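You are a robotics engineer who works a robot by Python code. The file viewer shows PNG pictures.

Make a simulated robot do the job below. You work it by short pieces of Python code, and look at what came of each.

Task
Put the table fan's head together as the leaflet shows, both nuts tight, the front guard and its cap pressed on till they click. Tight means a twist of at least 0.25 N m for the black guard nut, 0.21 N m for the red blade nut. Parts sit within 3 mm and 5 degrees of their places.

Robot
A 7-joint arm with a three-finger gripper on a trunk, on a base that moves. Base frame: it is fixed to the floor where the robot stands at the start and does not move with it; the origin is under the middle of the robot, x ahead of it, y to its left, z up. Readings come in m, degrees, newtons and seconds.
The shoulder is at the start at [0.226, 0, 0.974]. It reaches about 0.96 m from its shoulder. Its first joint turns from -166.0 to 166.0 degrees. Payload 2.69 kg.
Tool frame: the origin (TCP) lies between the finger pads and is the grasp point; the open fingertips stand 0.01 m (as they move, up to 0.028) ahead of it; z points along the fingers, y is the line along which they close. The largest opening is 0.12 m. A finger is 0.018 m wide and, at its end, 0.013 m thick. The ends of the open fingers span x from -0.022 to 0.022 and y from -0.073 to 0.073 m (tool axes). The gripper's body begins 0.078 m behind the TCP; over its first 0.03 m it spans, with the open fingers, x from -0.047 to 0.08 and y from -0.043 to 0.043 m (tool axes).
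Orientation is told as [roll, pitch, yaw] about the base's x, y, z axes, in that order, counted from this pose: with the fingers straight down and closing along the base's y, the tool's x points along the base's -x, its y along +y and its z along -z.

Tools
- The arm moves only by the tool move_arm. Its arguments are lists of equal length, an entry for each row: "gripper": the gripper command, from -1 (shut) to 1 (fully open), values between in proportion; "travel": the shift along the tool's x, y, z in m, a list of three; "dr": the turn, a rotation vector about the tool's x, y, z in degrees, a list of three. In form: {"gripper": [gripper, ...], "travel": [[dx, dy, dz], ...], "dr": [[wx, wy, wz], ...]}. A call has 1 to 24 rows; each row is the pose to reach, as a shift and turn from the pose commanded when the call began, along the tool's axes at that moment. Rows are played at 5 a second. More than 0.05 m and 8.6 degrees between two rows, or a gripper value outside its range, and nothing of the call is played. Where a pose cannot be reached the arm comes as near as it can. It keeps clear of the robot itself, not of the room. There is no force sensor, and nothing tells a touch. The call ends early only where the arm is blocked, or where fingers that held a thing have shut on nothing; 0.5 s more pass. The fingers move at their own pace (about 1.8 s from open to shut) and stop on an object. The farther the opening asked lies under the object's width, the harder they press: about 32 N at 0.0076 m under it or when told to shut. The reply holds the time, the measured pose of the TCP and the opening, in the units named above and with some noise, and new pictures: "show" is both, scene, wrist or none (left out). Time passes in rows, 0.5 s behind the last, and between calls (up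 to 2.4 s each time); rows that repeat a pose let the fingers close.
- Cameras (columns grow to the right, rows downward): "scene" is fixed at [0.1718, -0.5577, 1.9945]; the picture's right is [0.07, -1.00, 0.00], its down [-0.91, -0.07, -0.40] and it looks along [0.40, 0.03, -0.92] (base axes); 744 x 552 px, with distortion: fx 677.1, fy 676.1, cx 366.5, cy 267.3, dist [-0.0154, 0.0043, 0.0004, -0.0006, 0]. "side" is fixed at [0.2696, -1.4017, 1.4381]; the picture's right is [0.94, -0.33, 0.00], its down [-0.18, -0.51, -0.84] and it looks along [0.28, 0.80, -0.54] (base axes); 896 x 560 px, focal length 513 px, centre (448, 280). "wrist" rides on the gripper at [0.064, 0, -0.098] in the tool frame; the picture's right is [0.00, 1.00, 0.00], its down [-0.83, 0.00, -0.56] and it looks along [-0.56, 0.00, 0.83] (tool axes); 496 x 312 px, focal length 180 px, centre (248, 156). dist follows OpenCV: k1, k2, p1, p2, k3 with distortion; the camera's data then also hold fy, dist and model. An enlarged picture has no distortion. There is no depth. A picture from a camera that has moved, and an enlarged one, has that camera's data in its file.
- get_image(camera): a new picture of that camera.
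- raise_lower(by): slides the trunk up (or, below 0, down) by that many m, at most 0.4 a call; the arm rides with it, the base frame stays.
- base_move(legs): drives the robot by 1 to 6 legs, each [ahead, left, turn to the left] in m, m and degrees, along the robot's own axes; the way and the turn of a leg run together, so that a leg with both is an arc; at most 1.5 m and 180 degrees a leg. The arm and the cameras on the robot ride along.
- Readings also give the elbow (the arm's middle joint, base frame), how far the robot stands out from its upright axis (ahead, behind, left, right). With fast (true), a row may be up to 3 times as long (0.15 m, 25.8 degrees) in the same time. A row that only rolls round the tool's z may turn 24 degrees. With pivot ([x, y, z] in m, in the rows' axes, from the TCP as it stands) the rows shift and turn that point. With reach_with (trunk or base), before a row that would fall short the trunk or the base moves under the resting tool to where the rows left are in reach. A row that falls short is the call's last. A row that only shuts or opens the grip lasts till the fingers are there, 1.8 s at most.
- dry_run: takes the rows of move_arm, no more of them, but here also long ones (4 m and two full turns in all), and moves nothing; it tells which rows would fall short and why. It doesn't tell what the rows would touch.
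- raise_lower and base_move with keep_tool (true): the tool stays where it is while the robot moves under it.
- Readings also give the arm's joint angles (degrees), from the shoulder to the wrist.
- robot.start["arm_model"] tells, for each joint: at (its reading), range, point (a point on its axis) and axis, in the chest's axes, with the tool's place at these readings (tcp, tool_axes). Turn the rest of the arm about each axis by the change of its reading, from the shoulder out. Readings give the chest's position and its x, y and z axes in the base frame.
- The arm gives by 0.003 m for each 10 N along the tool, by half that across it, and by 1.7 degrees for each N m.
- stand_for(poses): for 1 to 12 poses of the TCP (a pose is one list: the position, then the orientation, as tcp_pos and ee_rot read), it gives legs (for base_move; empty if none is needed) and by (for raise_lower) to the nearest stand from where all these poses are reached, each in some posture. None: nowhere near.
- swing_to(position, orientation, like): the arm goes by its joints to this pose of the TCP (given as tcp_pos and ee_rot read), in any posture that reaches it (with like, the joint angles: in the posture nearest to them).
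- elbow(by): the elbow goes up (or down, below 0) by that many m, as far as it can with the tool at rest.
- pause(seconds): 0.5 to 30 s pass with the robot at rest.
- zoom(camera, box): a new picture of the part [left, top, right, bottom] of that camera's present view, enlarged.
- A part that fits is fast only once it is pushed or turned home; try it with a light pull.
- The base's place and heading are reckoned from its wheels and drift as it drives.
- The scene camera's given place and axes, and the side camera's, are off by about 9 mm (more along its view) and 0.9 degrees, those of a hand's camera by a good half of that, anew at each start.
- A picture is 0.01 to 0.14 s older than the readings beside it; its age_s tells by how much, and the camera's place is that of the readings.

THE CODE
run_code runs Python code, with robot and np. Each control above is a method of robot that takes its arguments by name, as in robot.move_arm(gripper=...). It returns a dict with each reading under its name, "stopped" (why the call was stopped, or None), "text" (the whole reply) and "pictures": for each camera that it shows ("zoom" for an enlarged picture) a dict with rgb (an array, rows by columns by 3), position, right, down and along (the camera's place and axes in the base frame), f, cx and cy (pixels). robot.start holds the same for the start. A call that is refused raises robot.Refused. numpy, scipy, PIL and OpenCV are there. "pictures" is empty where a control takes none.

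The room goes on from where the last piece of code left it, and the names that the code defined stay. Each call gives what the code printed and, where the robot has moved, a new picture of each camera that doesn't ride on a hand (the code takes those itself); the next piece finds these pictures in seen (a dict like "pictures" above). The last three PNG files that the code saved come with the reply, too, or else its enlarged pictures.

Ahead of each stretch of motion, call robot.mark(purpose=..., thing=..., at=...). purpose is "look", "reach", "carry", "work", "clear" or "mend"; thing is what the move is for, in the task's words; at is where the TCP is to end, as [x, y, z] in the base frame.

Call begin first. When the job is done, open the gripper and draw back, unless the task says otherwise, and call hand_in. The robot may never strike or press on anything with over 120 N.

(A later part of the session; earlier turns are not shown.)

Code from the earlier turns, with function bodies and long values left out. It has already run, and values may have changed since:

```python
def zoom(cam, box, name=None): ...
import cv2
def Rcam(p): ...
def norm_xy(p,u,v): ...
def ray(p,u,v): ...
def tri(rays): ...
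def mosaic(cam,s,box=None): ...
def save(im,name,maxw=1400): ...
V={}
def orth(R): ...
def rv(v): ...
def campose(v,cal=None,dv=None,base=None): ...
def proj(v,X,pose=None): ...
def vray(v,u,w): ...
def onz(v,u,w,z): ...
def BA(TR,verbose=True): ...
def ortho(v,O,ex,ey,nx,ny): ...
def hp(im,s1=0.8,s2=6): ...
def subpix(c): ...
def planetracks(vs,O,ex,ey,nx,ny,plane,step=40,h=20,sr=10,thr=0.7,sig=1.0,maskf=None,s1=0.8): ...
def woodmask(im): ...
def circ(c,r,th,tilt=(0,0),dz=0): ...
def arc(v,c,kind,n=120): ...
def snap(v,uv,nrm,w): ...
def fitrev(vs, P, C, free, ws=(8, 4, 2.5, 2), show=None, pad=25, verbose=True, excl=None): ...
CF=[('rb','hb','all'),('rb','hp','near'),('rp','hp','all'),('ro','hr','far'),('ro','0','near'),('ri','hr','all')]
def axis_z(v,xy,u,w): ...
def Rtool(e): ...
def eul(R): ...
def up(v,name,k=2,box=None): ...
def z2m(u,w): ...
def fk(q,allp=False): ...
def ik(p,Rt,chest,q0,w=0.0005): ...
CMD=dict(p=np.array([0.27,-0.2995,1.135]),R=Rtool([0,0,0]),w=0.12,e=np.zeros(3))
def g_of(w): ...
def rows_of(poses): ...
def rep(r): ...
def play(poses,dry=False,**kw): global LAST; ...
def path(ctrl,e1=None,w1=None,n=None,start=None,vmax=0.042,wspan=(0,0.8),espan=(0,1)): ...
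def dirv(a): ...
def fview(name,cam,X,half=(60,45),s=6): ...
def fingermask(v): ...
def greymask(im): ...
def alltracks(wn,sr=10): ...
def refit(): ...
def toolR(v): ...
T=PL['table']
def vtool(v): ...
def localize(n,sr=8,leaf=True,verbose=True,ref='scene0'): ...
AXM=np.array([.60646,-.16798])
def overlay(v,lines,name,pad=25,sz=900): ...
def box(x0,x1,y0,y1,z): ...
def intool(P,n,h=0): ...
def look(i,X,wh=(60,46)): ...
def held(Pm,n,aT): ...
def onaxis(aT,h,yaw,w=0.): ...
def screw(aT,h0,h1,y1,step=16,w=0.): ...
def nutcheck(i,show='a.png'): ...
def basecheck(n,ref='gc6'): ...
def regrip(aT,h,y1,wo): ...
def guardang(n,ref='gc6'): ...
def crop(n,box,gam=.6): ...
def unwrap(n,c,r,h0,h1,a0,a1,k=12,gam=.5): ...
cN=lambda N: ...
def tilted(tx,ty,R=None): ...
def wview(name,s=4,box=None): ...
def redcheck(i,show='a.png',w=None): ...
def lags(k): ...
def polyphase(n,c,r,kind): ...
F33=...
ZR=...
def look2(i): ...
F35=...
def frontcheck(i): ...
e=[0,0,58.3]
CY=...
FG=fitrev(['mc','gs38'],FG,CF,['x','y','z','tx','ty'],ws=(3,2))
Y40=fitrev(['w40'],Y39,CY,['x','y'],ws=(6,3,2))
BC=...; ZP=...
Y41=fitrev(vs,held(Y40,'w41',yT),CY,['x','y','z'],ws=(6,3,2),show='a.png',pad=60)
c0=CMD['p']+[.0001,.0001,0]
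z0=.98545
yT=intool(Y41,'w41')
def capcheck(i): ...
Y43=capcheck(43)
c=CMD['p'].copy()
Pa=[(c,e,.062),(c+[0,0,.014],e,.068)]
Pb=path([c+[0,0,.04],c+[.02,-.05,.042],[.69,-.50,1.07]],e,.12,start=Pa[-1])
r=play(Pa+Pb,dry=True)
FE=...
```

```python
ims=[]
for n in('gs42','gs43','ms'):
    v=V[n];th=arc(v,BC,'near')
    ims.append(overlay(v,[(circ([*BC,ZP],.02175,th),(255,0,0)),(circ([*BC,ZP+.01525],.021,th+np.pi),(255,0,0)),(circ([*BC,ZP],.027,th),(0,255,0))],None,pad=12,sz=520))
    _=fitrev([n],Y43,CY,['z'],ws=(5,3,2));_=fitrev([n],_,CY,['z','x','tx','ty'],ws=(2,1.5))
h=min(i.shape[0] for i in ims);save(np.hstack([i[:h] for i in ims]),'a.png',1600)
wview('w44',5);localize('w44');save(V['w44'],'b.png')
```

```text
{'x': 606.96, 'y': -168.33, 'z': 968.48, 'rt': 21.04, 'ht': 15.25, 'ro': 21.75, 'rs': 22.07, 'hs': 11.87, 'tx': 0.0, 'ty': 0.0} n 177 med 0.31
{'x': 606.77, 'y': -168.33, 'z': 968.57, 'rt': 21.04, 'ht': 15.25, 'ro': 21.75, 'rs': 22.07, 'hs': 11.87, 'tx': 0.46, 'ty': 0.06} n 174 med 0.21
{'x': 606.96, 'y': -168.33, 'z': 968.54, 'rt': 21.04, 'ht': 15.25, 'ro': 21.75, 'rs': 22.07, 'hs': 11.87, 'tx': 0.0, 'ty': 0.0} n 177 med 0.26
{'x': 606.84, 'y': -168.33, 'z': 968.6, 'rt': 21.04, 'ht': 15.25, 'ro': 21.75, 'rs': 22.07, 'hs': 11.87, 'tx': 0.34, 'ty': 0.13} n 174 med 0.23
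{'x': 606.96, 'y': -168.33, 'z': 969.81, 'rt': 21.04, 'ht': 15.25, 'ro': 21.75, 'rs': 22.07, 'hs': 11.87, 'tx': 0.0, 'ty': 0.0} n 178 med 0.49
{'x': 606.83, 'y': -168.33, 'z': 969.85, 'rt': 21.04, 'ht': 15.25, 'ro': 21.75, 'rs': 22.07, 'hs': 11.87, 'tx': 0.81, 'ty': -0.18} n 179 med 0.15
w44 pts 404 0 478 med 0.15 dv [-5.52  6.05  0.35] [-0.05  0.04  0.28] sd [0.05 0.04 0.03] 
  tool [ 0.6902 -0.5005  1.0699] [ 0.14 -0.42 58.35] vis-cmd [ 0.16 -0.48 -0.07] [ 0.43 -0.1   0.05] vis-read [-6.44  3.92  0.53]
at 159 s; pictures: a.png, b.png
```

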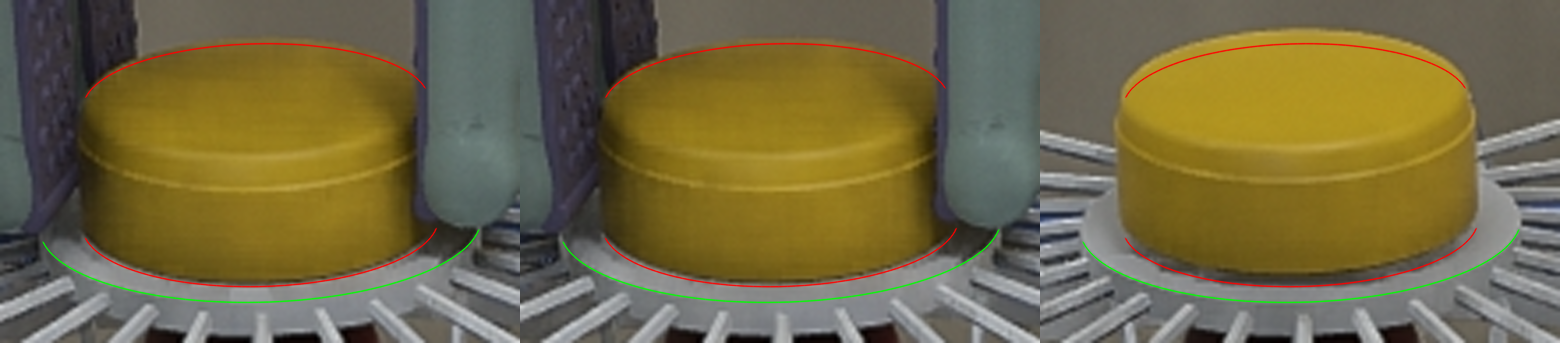

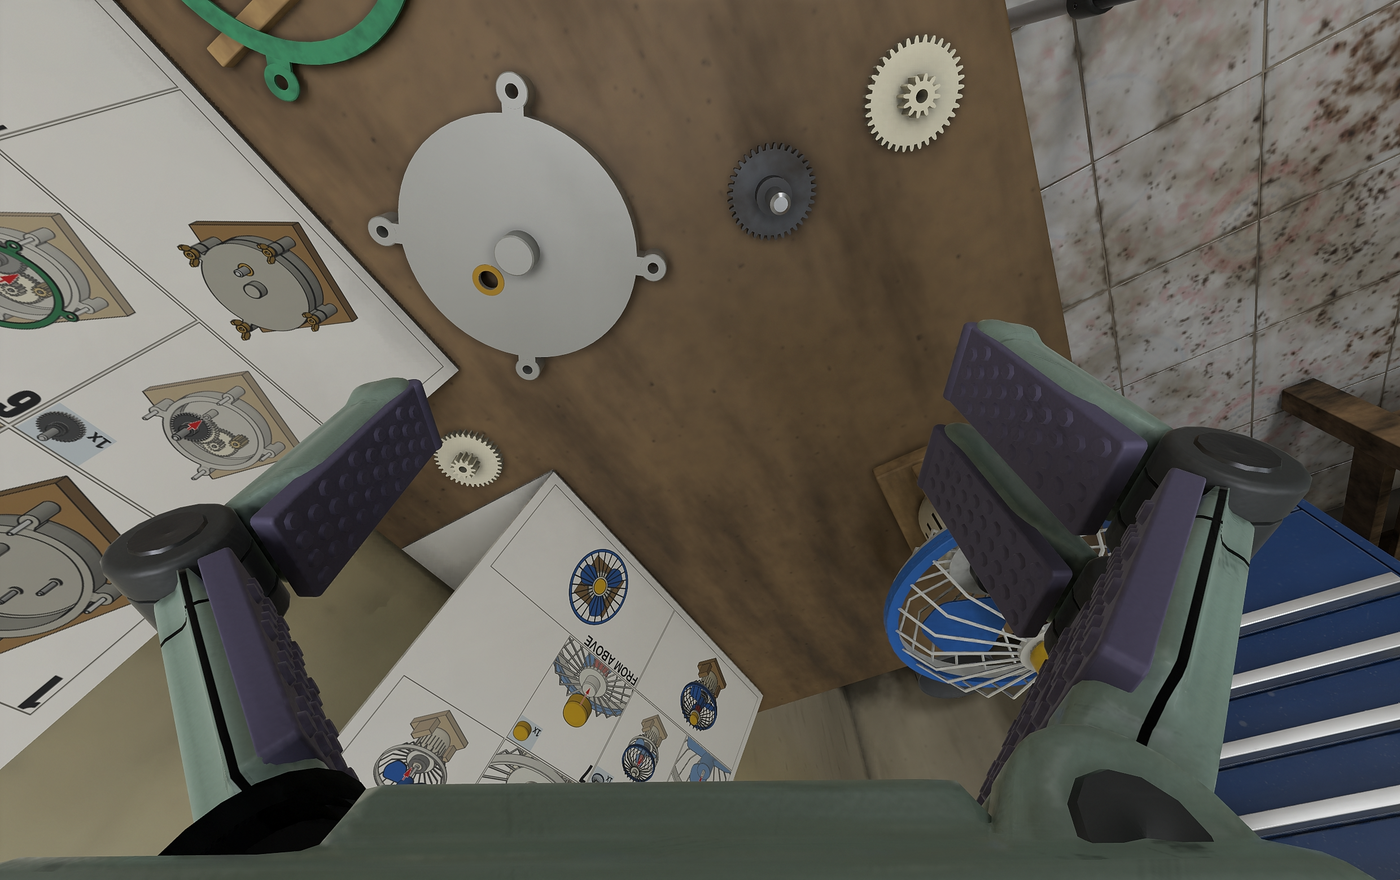

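```python
Fi=fitrev(['w33'],dict(F33,hi=.005),[('ri','hr','all'),('ri','hi','all')],['ri','hi'],ws=(4,2,1.5))
Fi2=fitrev(['w35'],dict(F35,hi=.005),[('ri','hr','all'),('ri','hi','all')],['ri','hi'],ws=(4,2,1.5))
print('overlap now',(ZR-FE['z'])*1e3)
def strip(n,P_,a0,a1): return unwrap(n,cN(P_),.0958,-.008,.012,a0,a1,k=40,gam=.7)
save(np.vstack([cv2.resize(s,None,fx=1,fy=2) for s in[strip('w33',F33,130,165),strip('w35',F35,130,165),strip('w41',dict(x=.60676,y=-.16794,z=.92545),130,165),strip('mc',FE,30,65)]]),'a.png')
```

```text
{'x': 765.37, 'y': -323.47, 'z': 802.25, 'rb': 14.05, 'hb': 53.95, 'rp': 27.03, 'hp': 43.12, 'ro': 103.58, 'ri': 95.86, 'hr': 9.09, 'tx': 0.0, 'ty': 0.0, 'hi': 5.25} n 151 med 0.2
{'x': 607.03, 'y': -168.2, 'z': 937.09, 'rb': 14.05, 'hb': 53.95, 'rp': 27.03, 'hp': 43.12, 'ro': 103.58, 'ri': 96.08, 'hr': 9.09, 'tx': 0.09, 'ty': -0.19, 'hi': 5.29} n 139 med 0.56
overlap now 4.7977480412971785
at 159 s; pictures: a.png
```

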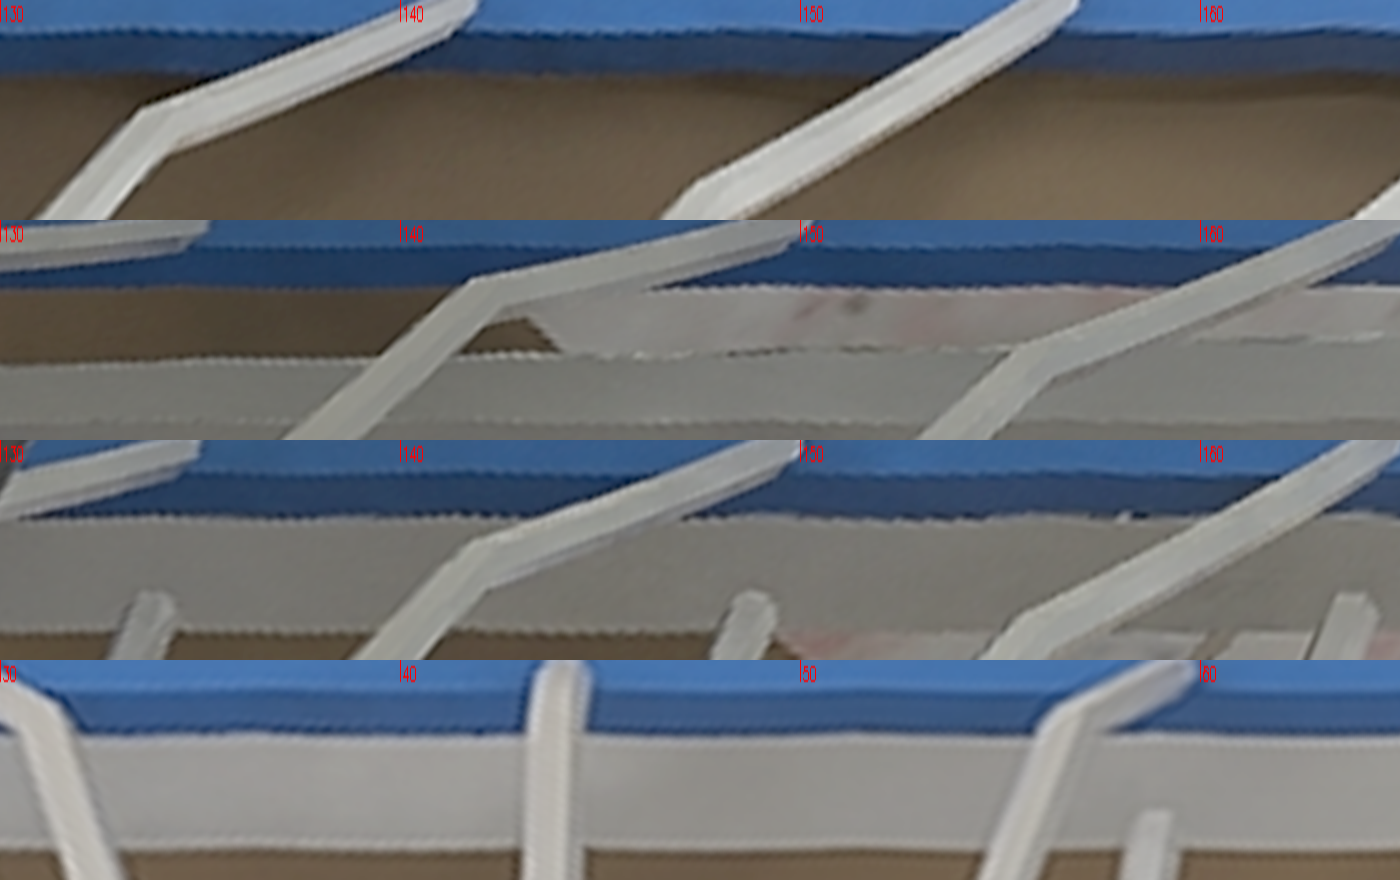

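```python
g=c0-[0,0,.0159]
Pp=path([[.64,-.28,1.05],g+[.005,-.015,.042],g+[0,0,.028],g],e,.06,wspan=(0,.7));Pp.append((g,e,0.))
for p,ee,w in Pp: print(((p-g)*1e3).round(1),round(w,3))
r=play(Pp,dry=True)
```

```text
[  78.  -321.4   69.9] 0.117
[  72.5 -296.9   67.7] 0.112
[  63.8 -258.9   64.2] 0.103
[  54.4 -218.2   60.5] 0.093
[  45.  -177.5   56.8] 0.083
[  35.5 -136.8   53.1] 0.074
[ 25.9 -96.1  49.4] 0.064
[ 15.6 -55.6  45.7] 0.06
[  6.  -19.6  40.1] 0.06
[ 0.6 -1.9 22.9] 0.06
[ 0.  -0.1  6.3] 0.06
[0. 0. 0.] 0.06
[0. 0. 0.] 0.0
13 rows every row is in reach
at 159 s; pictures: scene, side
```

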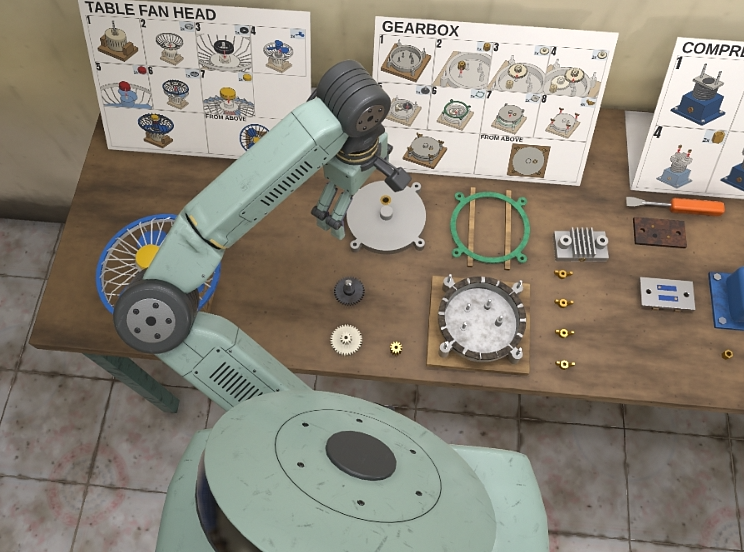

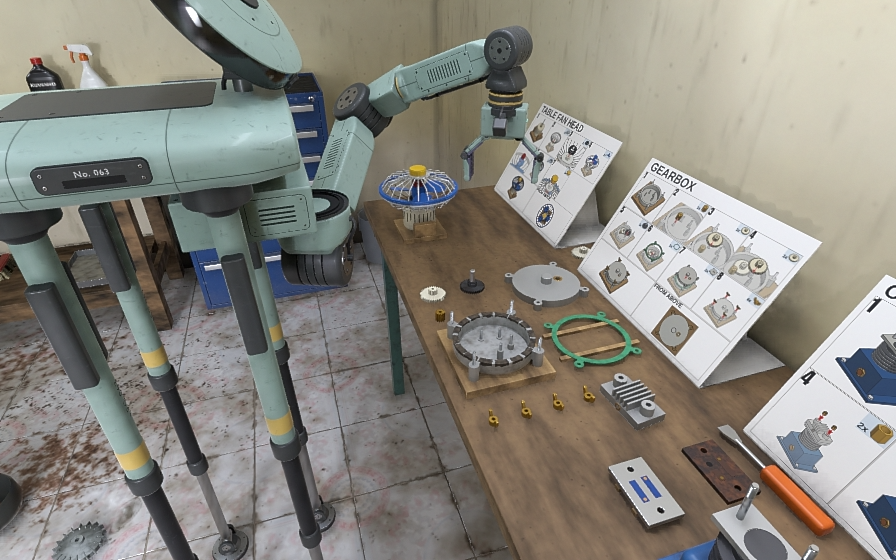

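```python
Pp=Pp[:8]+[(g+[.007,-.024,.041],e,.06),(g+[.002,-.006,.032],e,.06),(g+[0,0,.02],e,.06),(g+[0,0,.007],e,.058),(g,e,.054),(g,e,0.),(g+[0,0,.0016],e,0.)]
robot.mark(purpose='mend',thing='cap',at=g.tolist())
r=play(Pp)
Y45=capcheck(45)
```

```text
t 163.1 stopped None tcp [0.6165, -0.1712, 1.0006] [0.2, 0.0, 57.9] w 0.0433 
  err mm [ 7.  -3.4 -0.1] deg [ 0.11  0.17 -0.4 ] q [-102.3, 110.3, 68.9, 93.7, 67.2, 108.5, 122.6] elbow [0.2784, -0.2074, 1.1101] chest [0.2142, -0.5382, 0.9735]
w45 pts 58 0 91 med 0.13 dv [-7.73  7.66  0.66] [-0.15 -0.02  0.15] sd [0.16 0.38 0.41] 
  tool [ 0.6076 -0.1672  1.0021] [ 1.100e-01 -1.000e-02  5.809e+01] vis-cmd [-1.85  0.57  1.36] [ 0.07  0.09 -0.21] vis-read [-8.86  4.    1.46]
{'x': 606.71, 'y': -167.93, 'z': 971.64, 'rt': 21.04, 'ht': 15.25, 'ro': 21.75, 'rs': 22.07, 'hs': 11.87, 'tx': 0.0, 'ty': 0.0} n 494 med 0.55
in tool [ 1.11  0.34 30.42] axis deg [-0.01  0.11]
{'x': 606.57, 'y': -168.52, 'z': 971.84, 'rt': 21.04, 'ht': 15.25, 'ro': 21.75, 'rs': 22.07, 'hs': 11.87, 'tx': 0.0, 'ty': 0.0} n 326 med 0.29
above plate 3.59 arm give mm 0.66
at 163 s; pictures: scene, side, a.png
```

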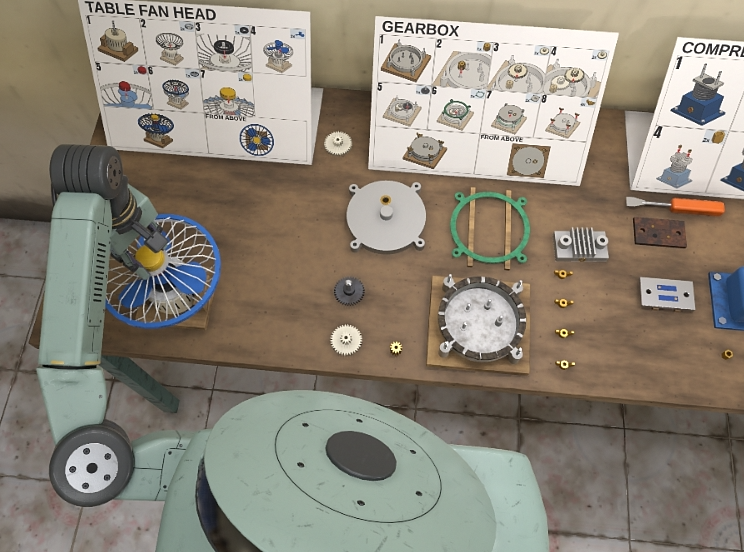

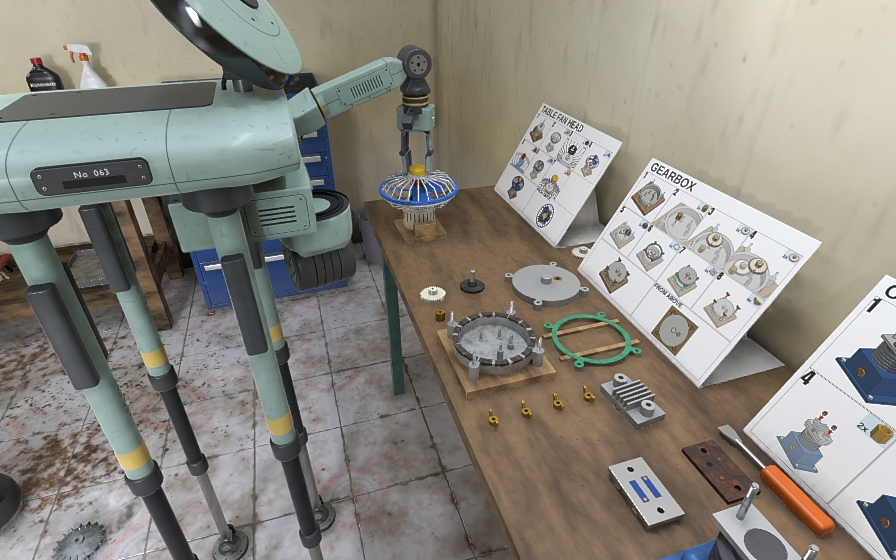

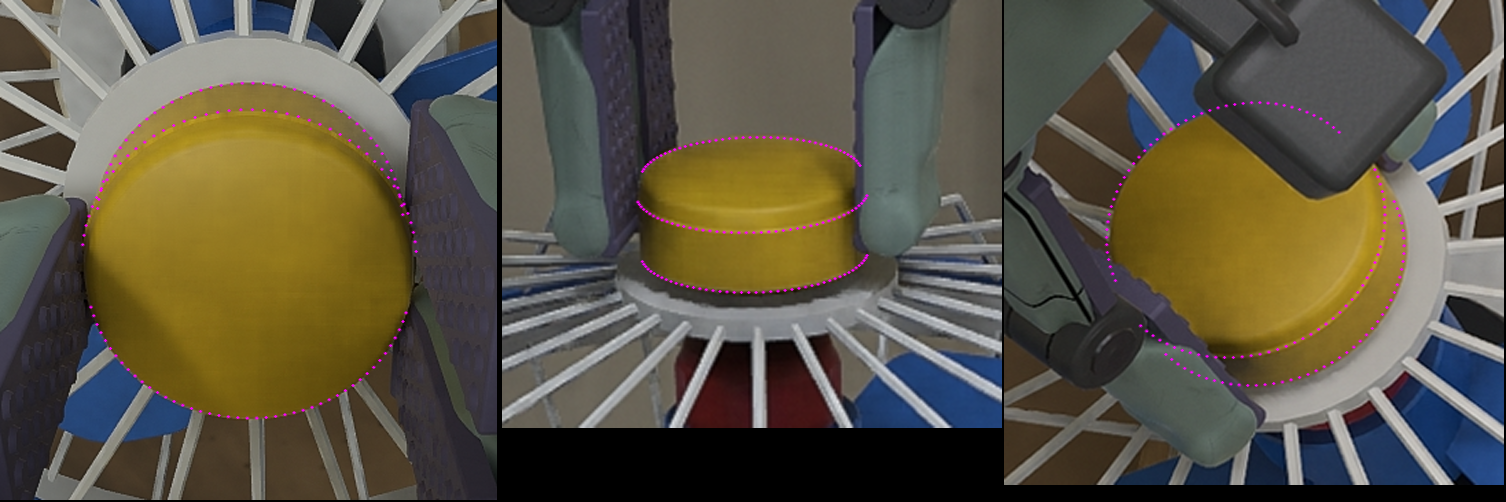

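```python
g2=g+[.00035,.0002,0];yT=intool(Y45,'w45')
r=play([(g2+[0,0,d],e,0) for d in(.007,.013,.015,.012,.007,.002,-.0015,-.005,-.009)])
Y46=capcheck(46)
```

```text
in tool [ 1.68  0.15 30.22] axis deg [-0.01  0.11]
t 165.3 stopped None tcp [0.6159, -0.1718, 0.9984] [0.1, -0.1, 57.9] w 0.0433 
  err mm [ 6.1 -4.2  8.3] deg [ 0.14  0.03 -0.4 ] q [-102.3, 109.7, 69.0, 94.1, 67.8, 108.2, 122.5] elbow [0.2784, -0.2075, 1.108] chest [0.2138, -0.5408, 0.9746]
w46 pts 54 0 85 med 0.13 dv [-7.91  7.76  1.01] [-0.06 -0.    0.2 ] sd [0.16 0.38 0.42] 
  tool [ 0.6078 -0.1673  0.9985] [ 1.000e-02 -2.400e-01  5.813e+01] vis-cmd [-2.08  0.25  8.38] [ 0.21 -0.12 -0.17] vis-read [-8.14  4.48  0.09]
{'x': 606.88, 'y': -168.16, 'z': 968.42, 'rt': 21.04, 'ht': 15.25, 'ro': 21.75, 'rs': 22.07, 'hs': 11.87, 'tx': 0.0, 'ty': 0.0} n 503 med 0.33
in tool [ 1.31  0.29 30.07] axis deg [-0.24  0.01]
{'x': 606.93, 'y': -168.34, 'z': 968.5, 'rt': 21.04, 'ht': 15.25, 'ro': 21.75, 'rs': 22.07, 'hs': 11.87, 'tx': 0.0, 'ty': 0.0} n 325 med 0.23
above plate 0.24 arm give mm 7.8
at 165 s; pictures: scene, side, a.png
```

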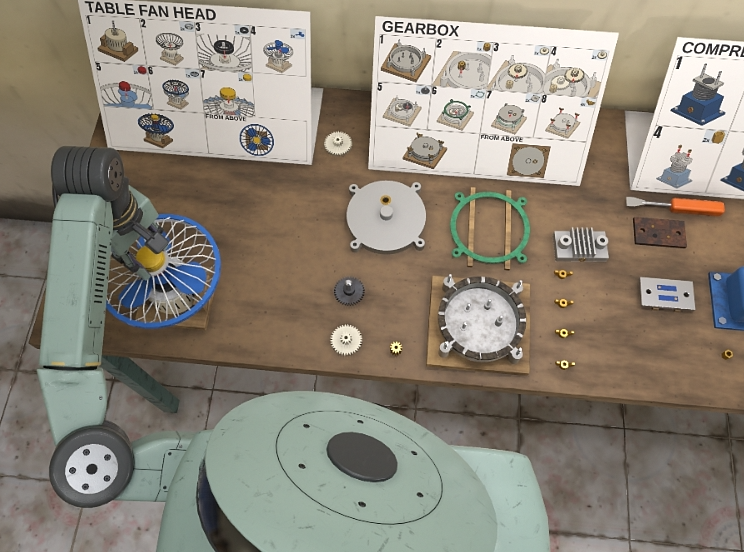

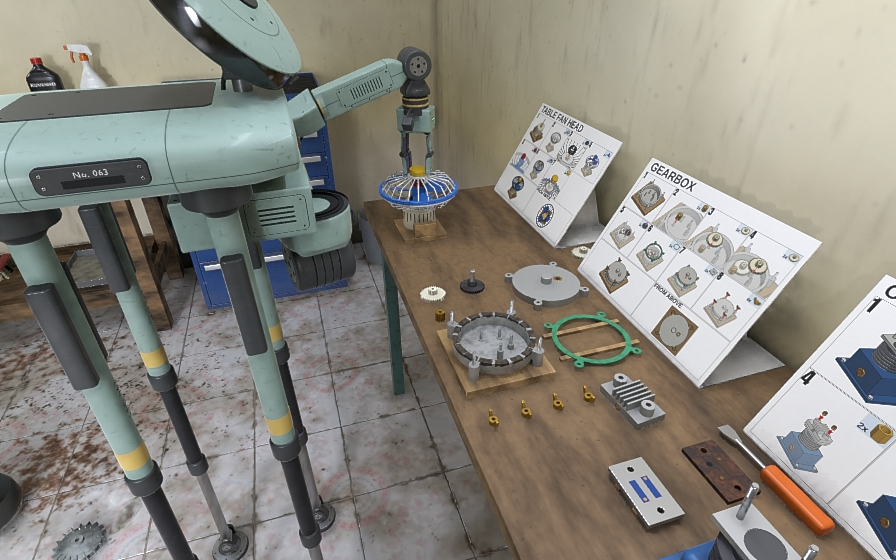

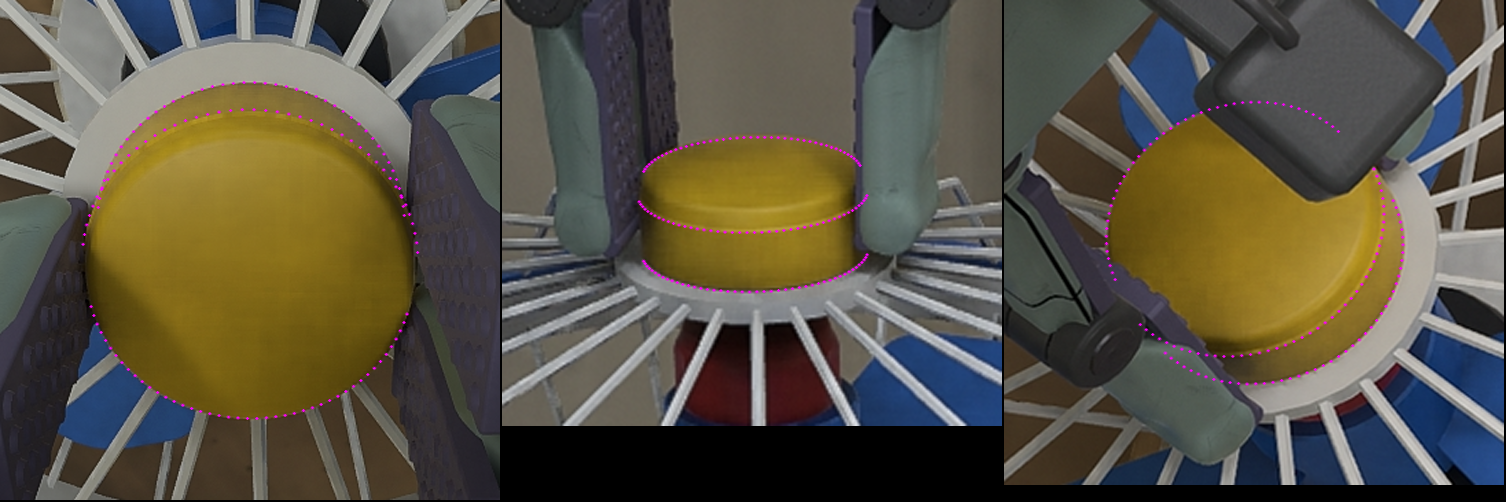

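```python
r=play([(g2+[0,0,d],e,0) for d in(-.005,-.002,-.0005)])
Y47=capcheck(47)
```

```text
t 166.1 stopped None tcp [0.6159, -0.1718, 0.9984] [0.1, -0.1, 57.9] w 0.0433 
  err mm [ 6.1 -4.2 -0.2] deg [ 0.14  0.03 -0.4 ] q [-102.4, 109.8, 68.8, 94.2, 67.6, 108.3, 122.4] elbow [0.2798, -0.2027, 1.1071] chest [0.2151, -0.54, 0.9746]
w47 pts 53 0 84 med 0.16 dv [-7.9   7.82  1.51] [-0.08  0.06  0.2 ] sd [0.16 0.35 0.42] 
  tool [ 0.6078 -0.1672  0.999 ] [ 0.06 -0.16 58.12] vis-cmd [-2.01  0.36  0.35] [ 0.17 -0.03 -0.18] vis-read [-8.06  4.59  0.56]
{'x': 606.98, 'y': -167.91, 'z': 968.39, 'rt': 21.04, 'ht': 15.25, 'ro': 21.75, 'rs': 22.07, 'hs': 11.87, 'tx': 0.0, 'ty': 0.0} n 498 med 0.49
in tool [ 1.13  0.32 30.56] axis deg [-0.16  0.06]
{'x': 606.92, 'y': -168.35, 'z': 968.54, 'rt': 21.04, 'ht': 15.25, 'ro': 21.75, 'rs': 22.07, 'hs': 11.87, 'tx': 0.0, 'ty': 0.0} n 327 med 0.26
above plate 0.29 arm give mm -0.17
at 166 s; pictures: scene, side, a.png
```

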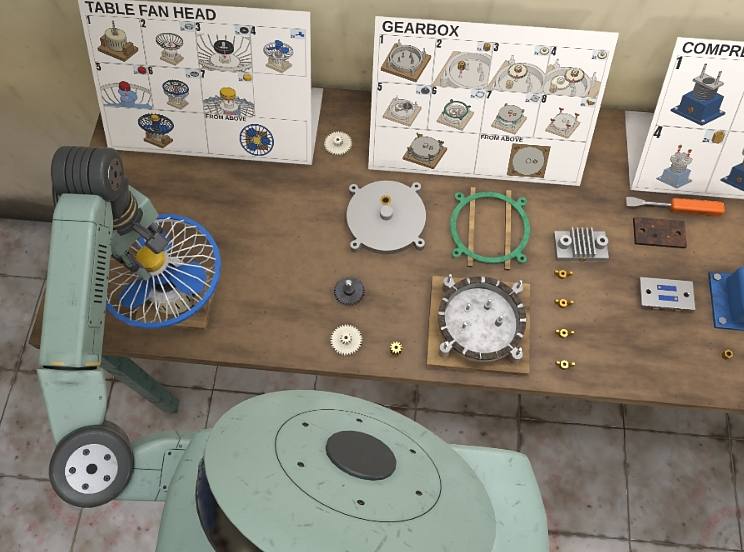

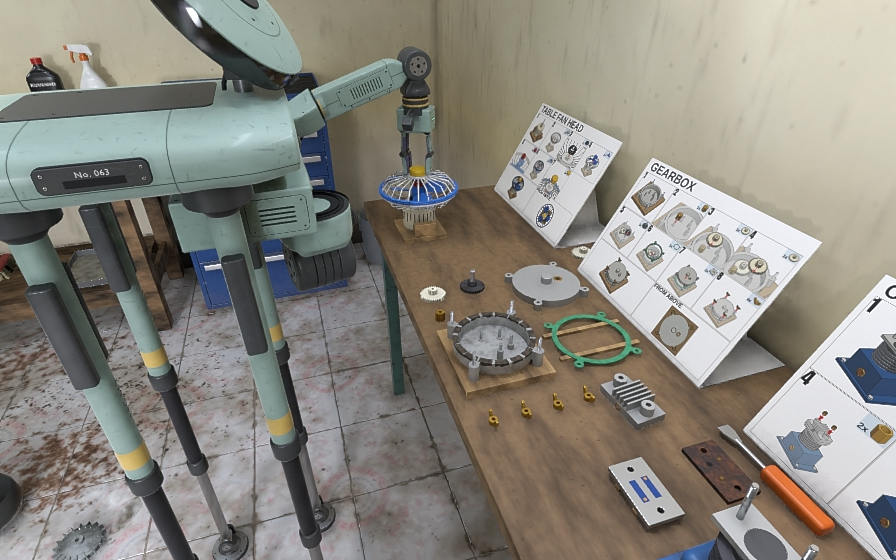

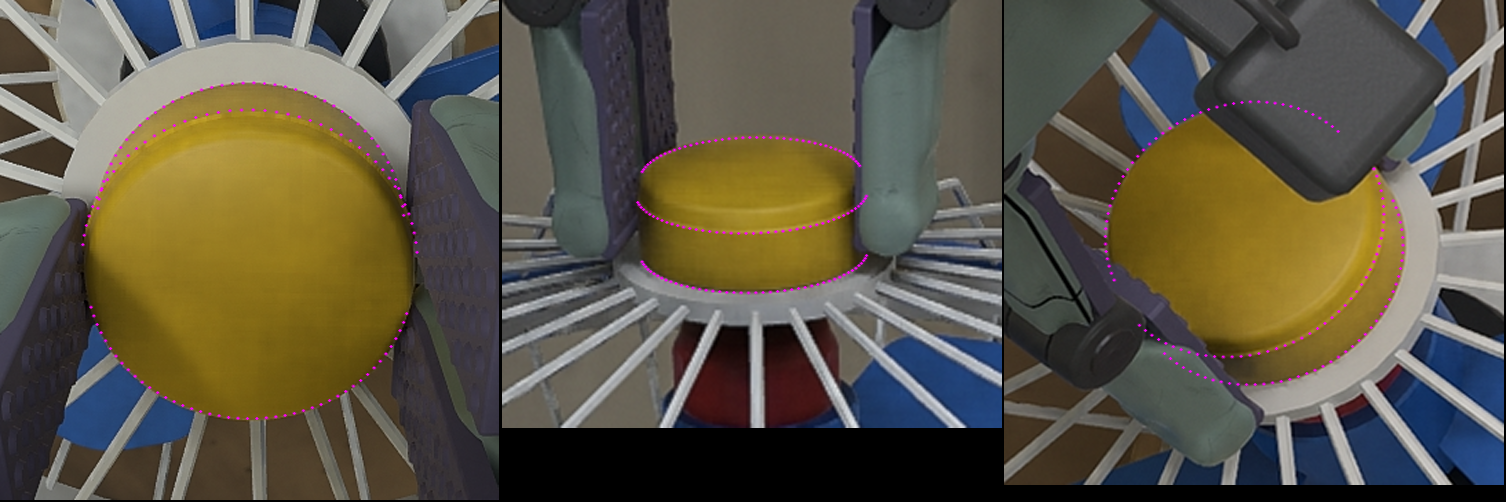

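```python
robot.mark(purpose='clear',thing='cap',at=[.68,-.62,1.05])
p_=g2+[0,0,-.002]
r=play([(p_,e,0),(p_,e,.062)])
fview('ms','side',[*AXM,T+.11],(60,46));fview('mc','scene',[*AXM,T+.16],(60,45))
YE=fitrev(['ms','mc'],Y47,CY,['x','y','z'],ws=(5,3,2),show='a.png',pad=60);print('above plate',(YE['z']-ZP)*1e3)
```

```text
t 167.0 stopped None tcp [0.6158, -0.1718, 0.9985] [0.2, -0.1, 57.9] w 0.0621 
  err mm [ 6.  -4.2  1.4] deg [ 0.19  0.12 -0.4 ] q [-102.3, 109.8, 68.8, 94.2, 67.7, 108.3, 122.4] elbow [0.2776, -0.2089, 1.1074] chest [0.2149, -0.54, 0.9749]
{'x': 606.95, 'y': -168.3, 'z': 968.48, 'rt': 21.04, 'ht': 15.25, 'ro': 21.75, 'rs': 22.07, 'hs': 11.87, 'tx': 0.0, 'ty': 0.0} n 341 med 0.24
above plate 0.22373456926183533
at 167 s; pictures: scene, side, a.png
```

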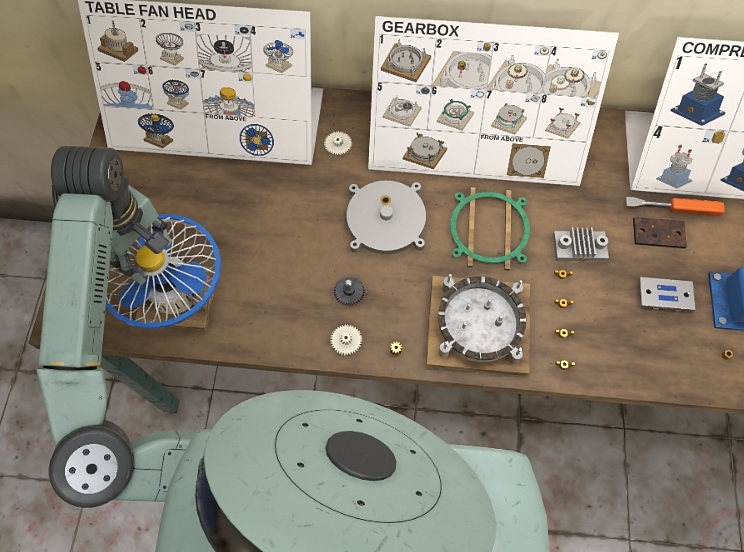

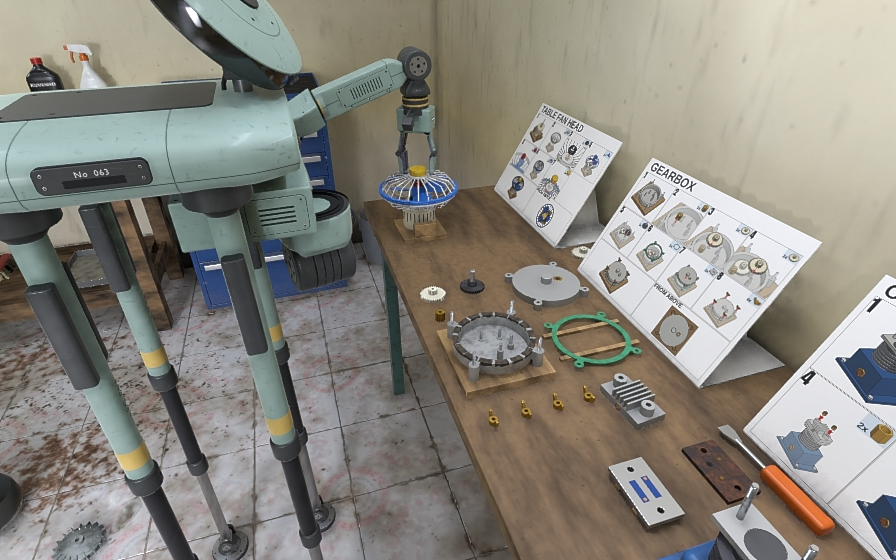

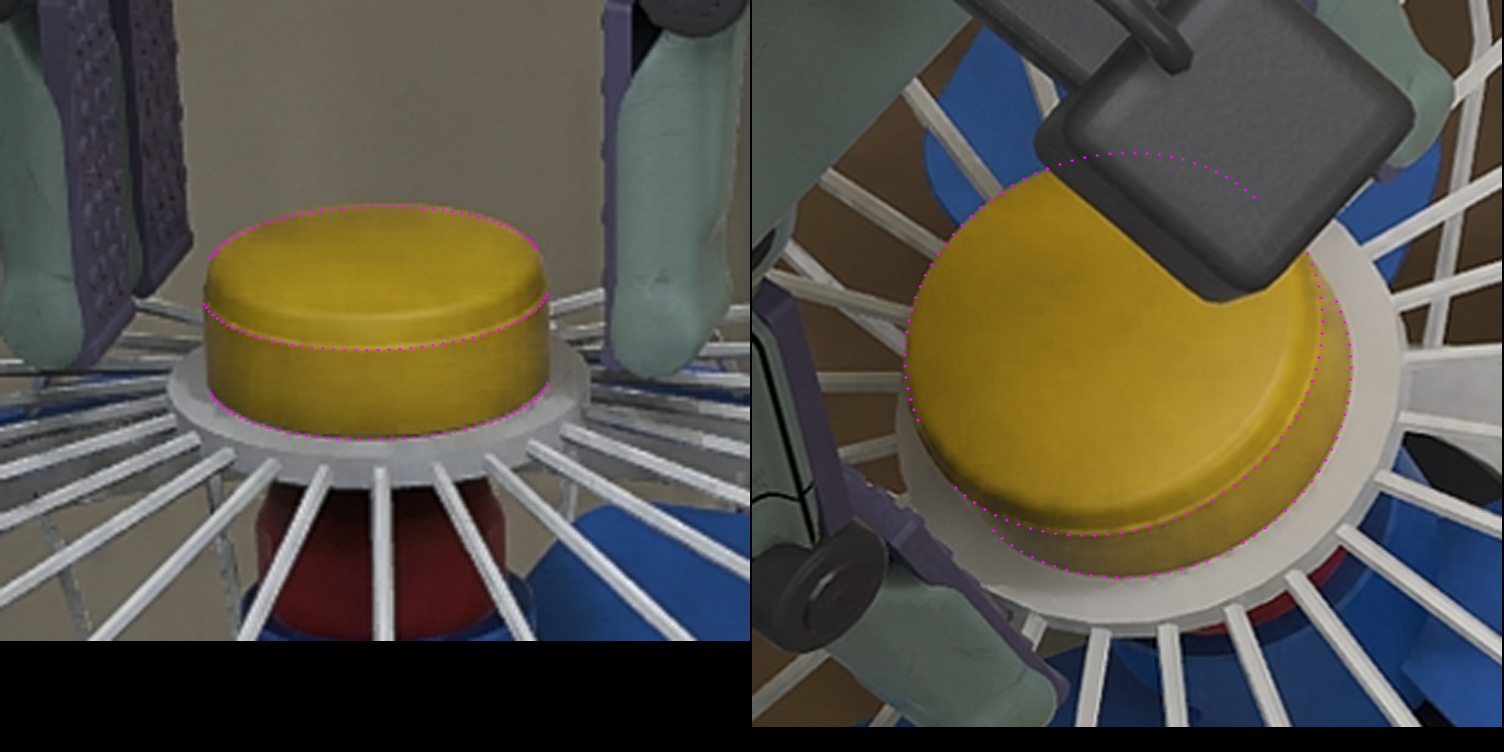

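```python
c=CMD['p'].copy()
Pa=[(c+[0,0,.008],e,.064),(c+[0,0,.022],e,.068)]
Pb=path([c+[0,0,.043],c+[.02,-.05,.045],[.68,-.62,1.05]],e,.12,start=Pa[-1])
r=play(Pa+Pb,dry=True)
if 'every row is in reach' in r['text']:
    play(Pa+Pb)
    fview('mc','scene',[*AXM,T+.12],(78,70),5);fview('ms','side',[*AXM,T+.11],(60,46))
    FE=fitrev(['mc','ms'],FG,CF[2:],['x','y','z','tx','ty'],ws=(3,2));YE=fitrev(['mc','ms'],Y47,CY,['x','y','z'],ws=(5,3,2));print('cap above plate',(YE['z']-ZP)*1e3,'guard overlap',(ZR-FE['z'])*1e3)
    up(V['mc'],'a.png',1.4);up(V['ms'],'b.png',1.6)
```

```text
17 rows every row is in reach
t 170.9 stopped None tcp [0.6854, -0.6248, 1.0492] [0.1, -0.1, 58.2] w 0.1202 
  err mm [ 5.4 -4.8 -0.8] deg [ 0.14  0.03 -0.1 ] q [-51.6, 119.0, 60.8, 105.8, 52.7, 106.4, 53.9] elbow [0.5316, -0.3227, 1.1644] chest [0.216, -0.5398, 0.9754]
{'x': 606.95, 'y': -168.26, 'z': 925.1, 'rb': 14.05, 'hb': 53.95, 'rp': 27.03, 'hp': 43.12, 'ro': 103.58, 'ri': 95.75, 'hr': 9.09, 'tx': -0.01, 'ty': -0.05} n 605 med 0.34
{'x': 606.89, 'y': -168.29, 'z': 968.52, 'rt': 21.04, 'ht': 15.25, 'ro': 21.75, 'rs': 22.07, 'hs': 11.87, 'tx': 0.0, 'ty': 0.0} n 343 med 0.26
cap above plate 0.2647795201384806 guard overlap 4.800199315037945
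at 171 s; pictures: scene, side, a.png, b.png
```

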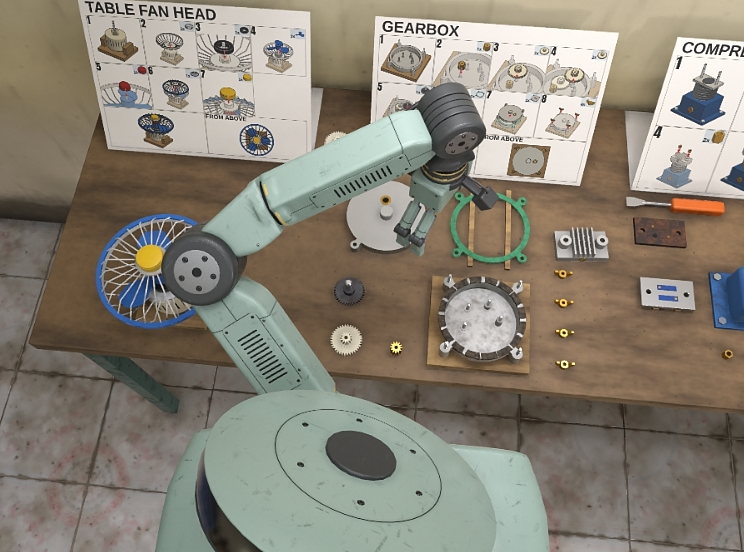

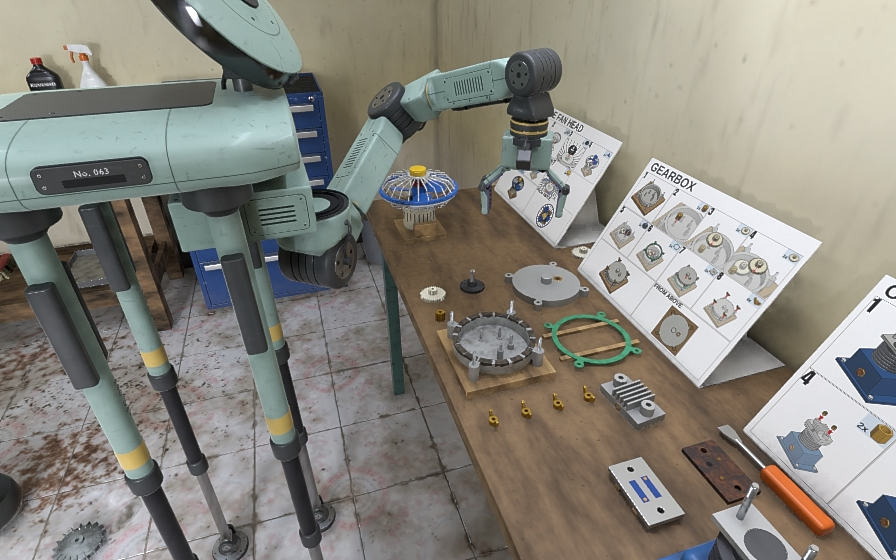

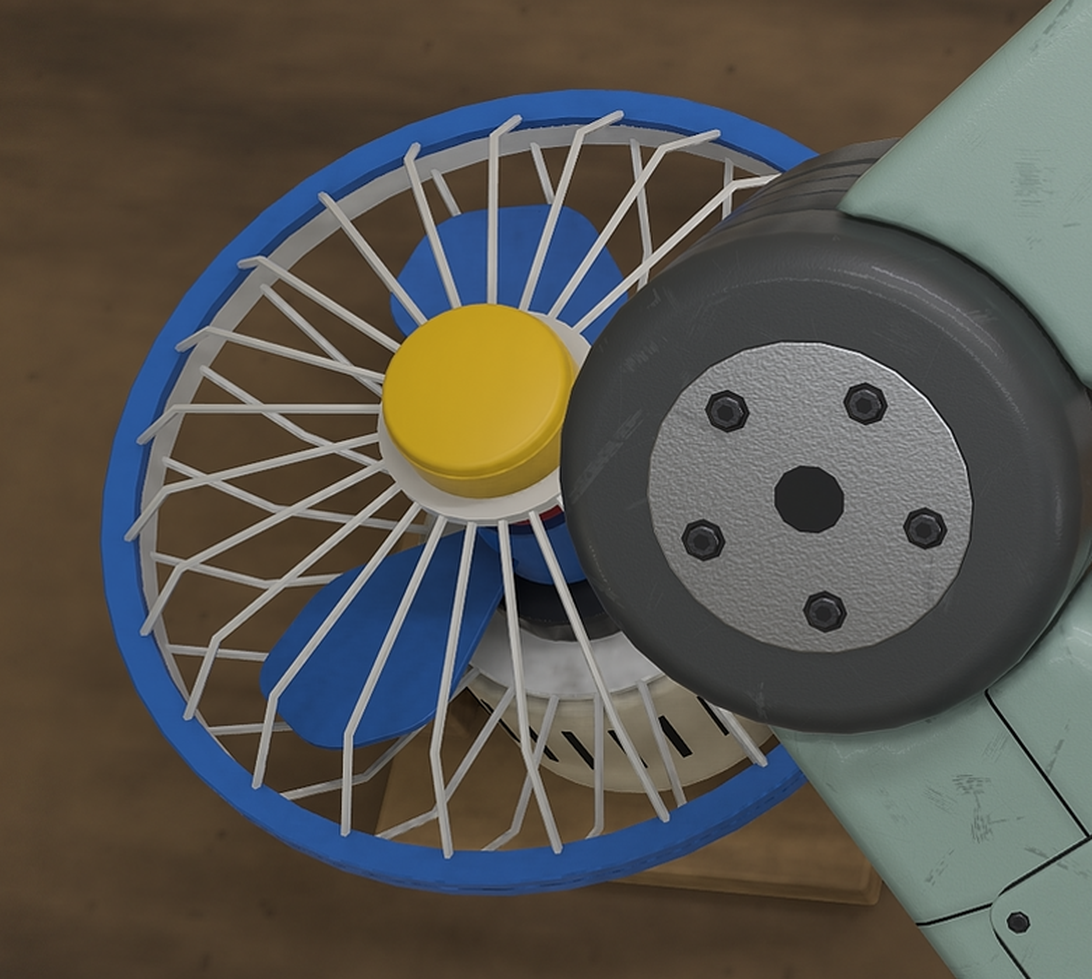

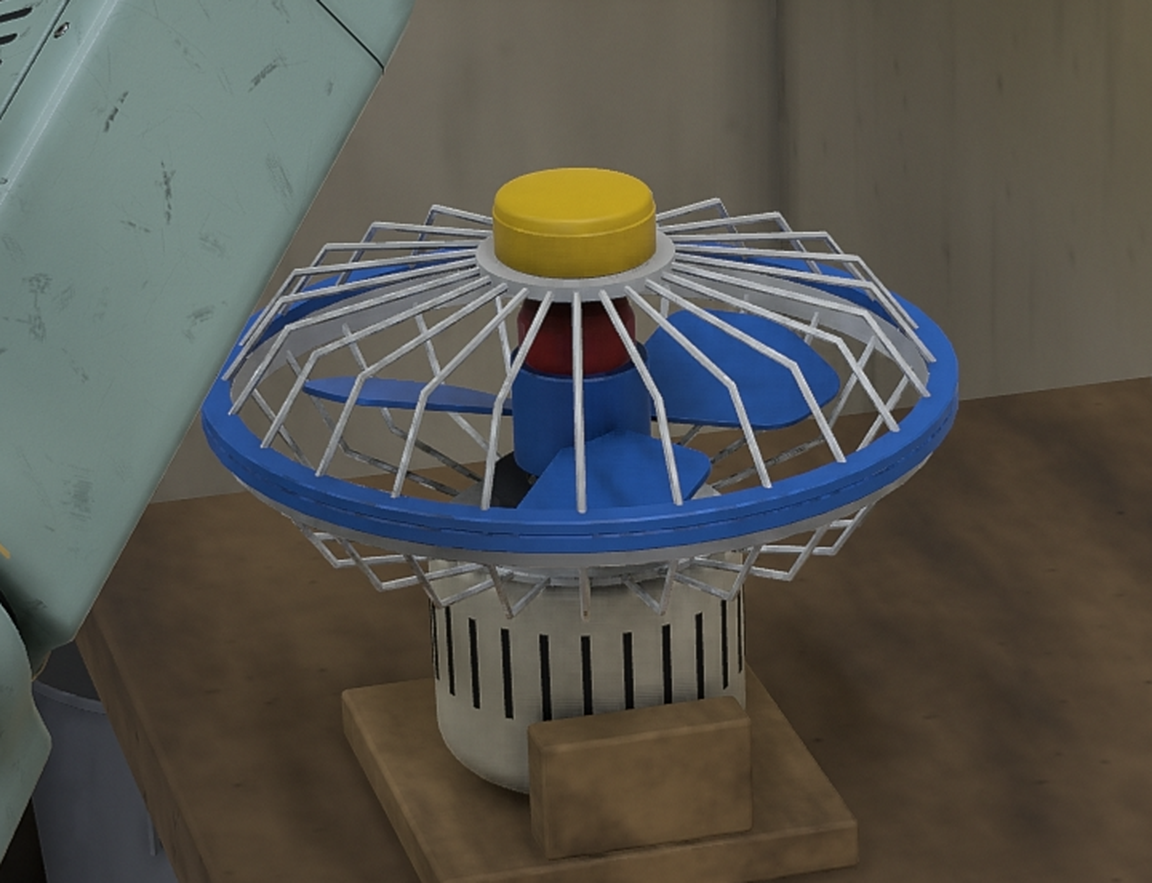

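Request:
hand_in()

```text
Handed in.
```

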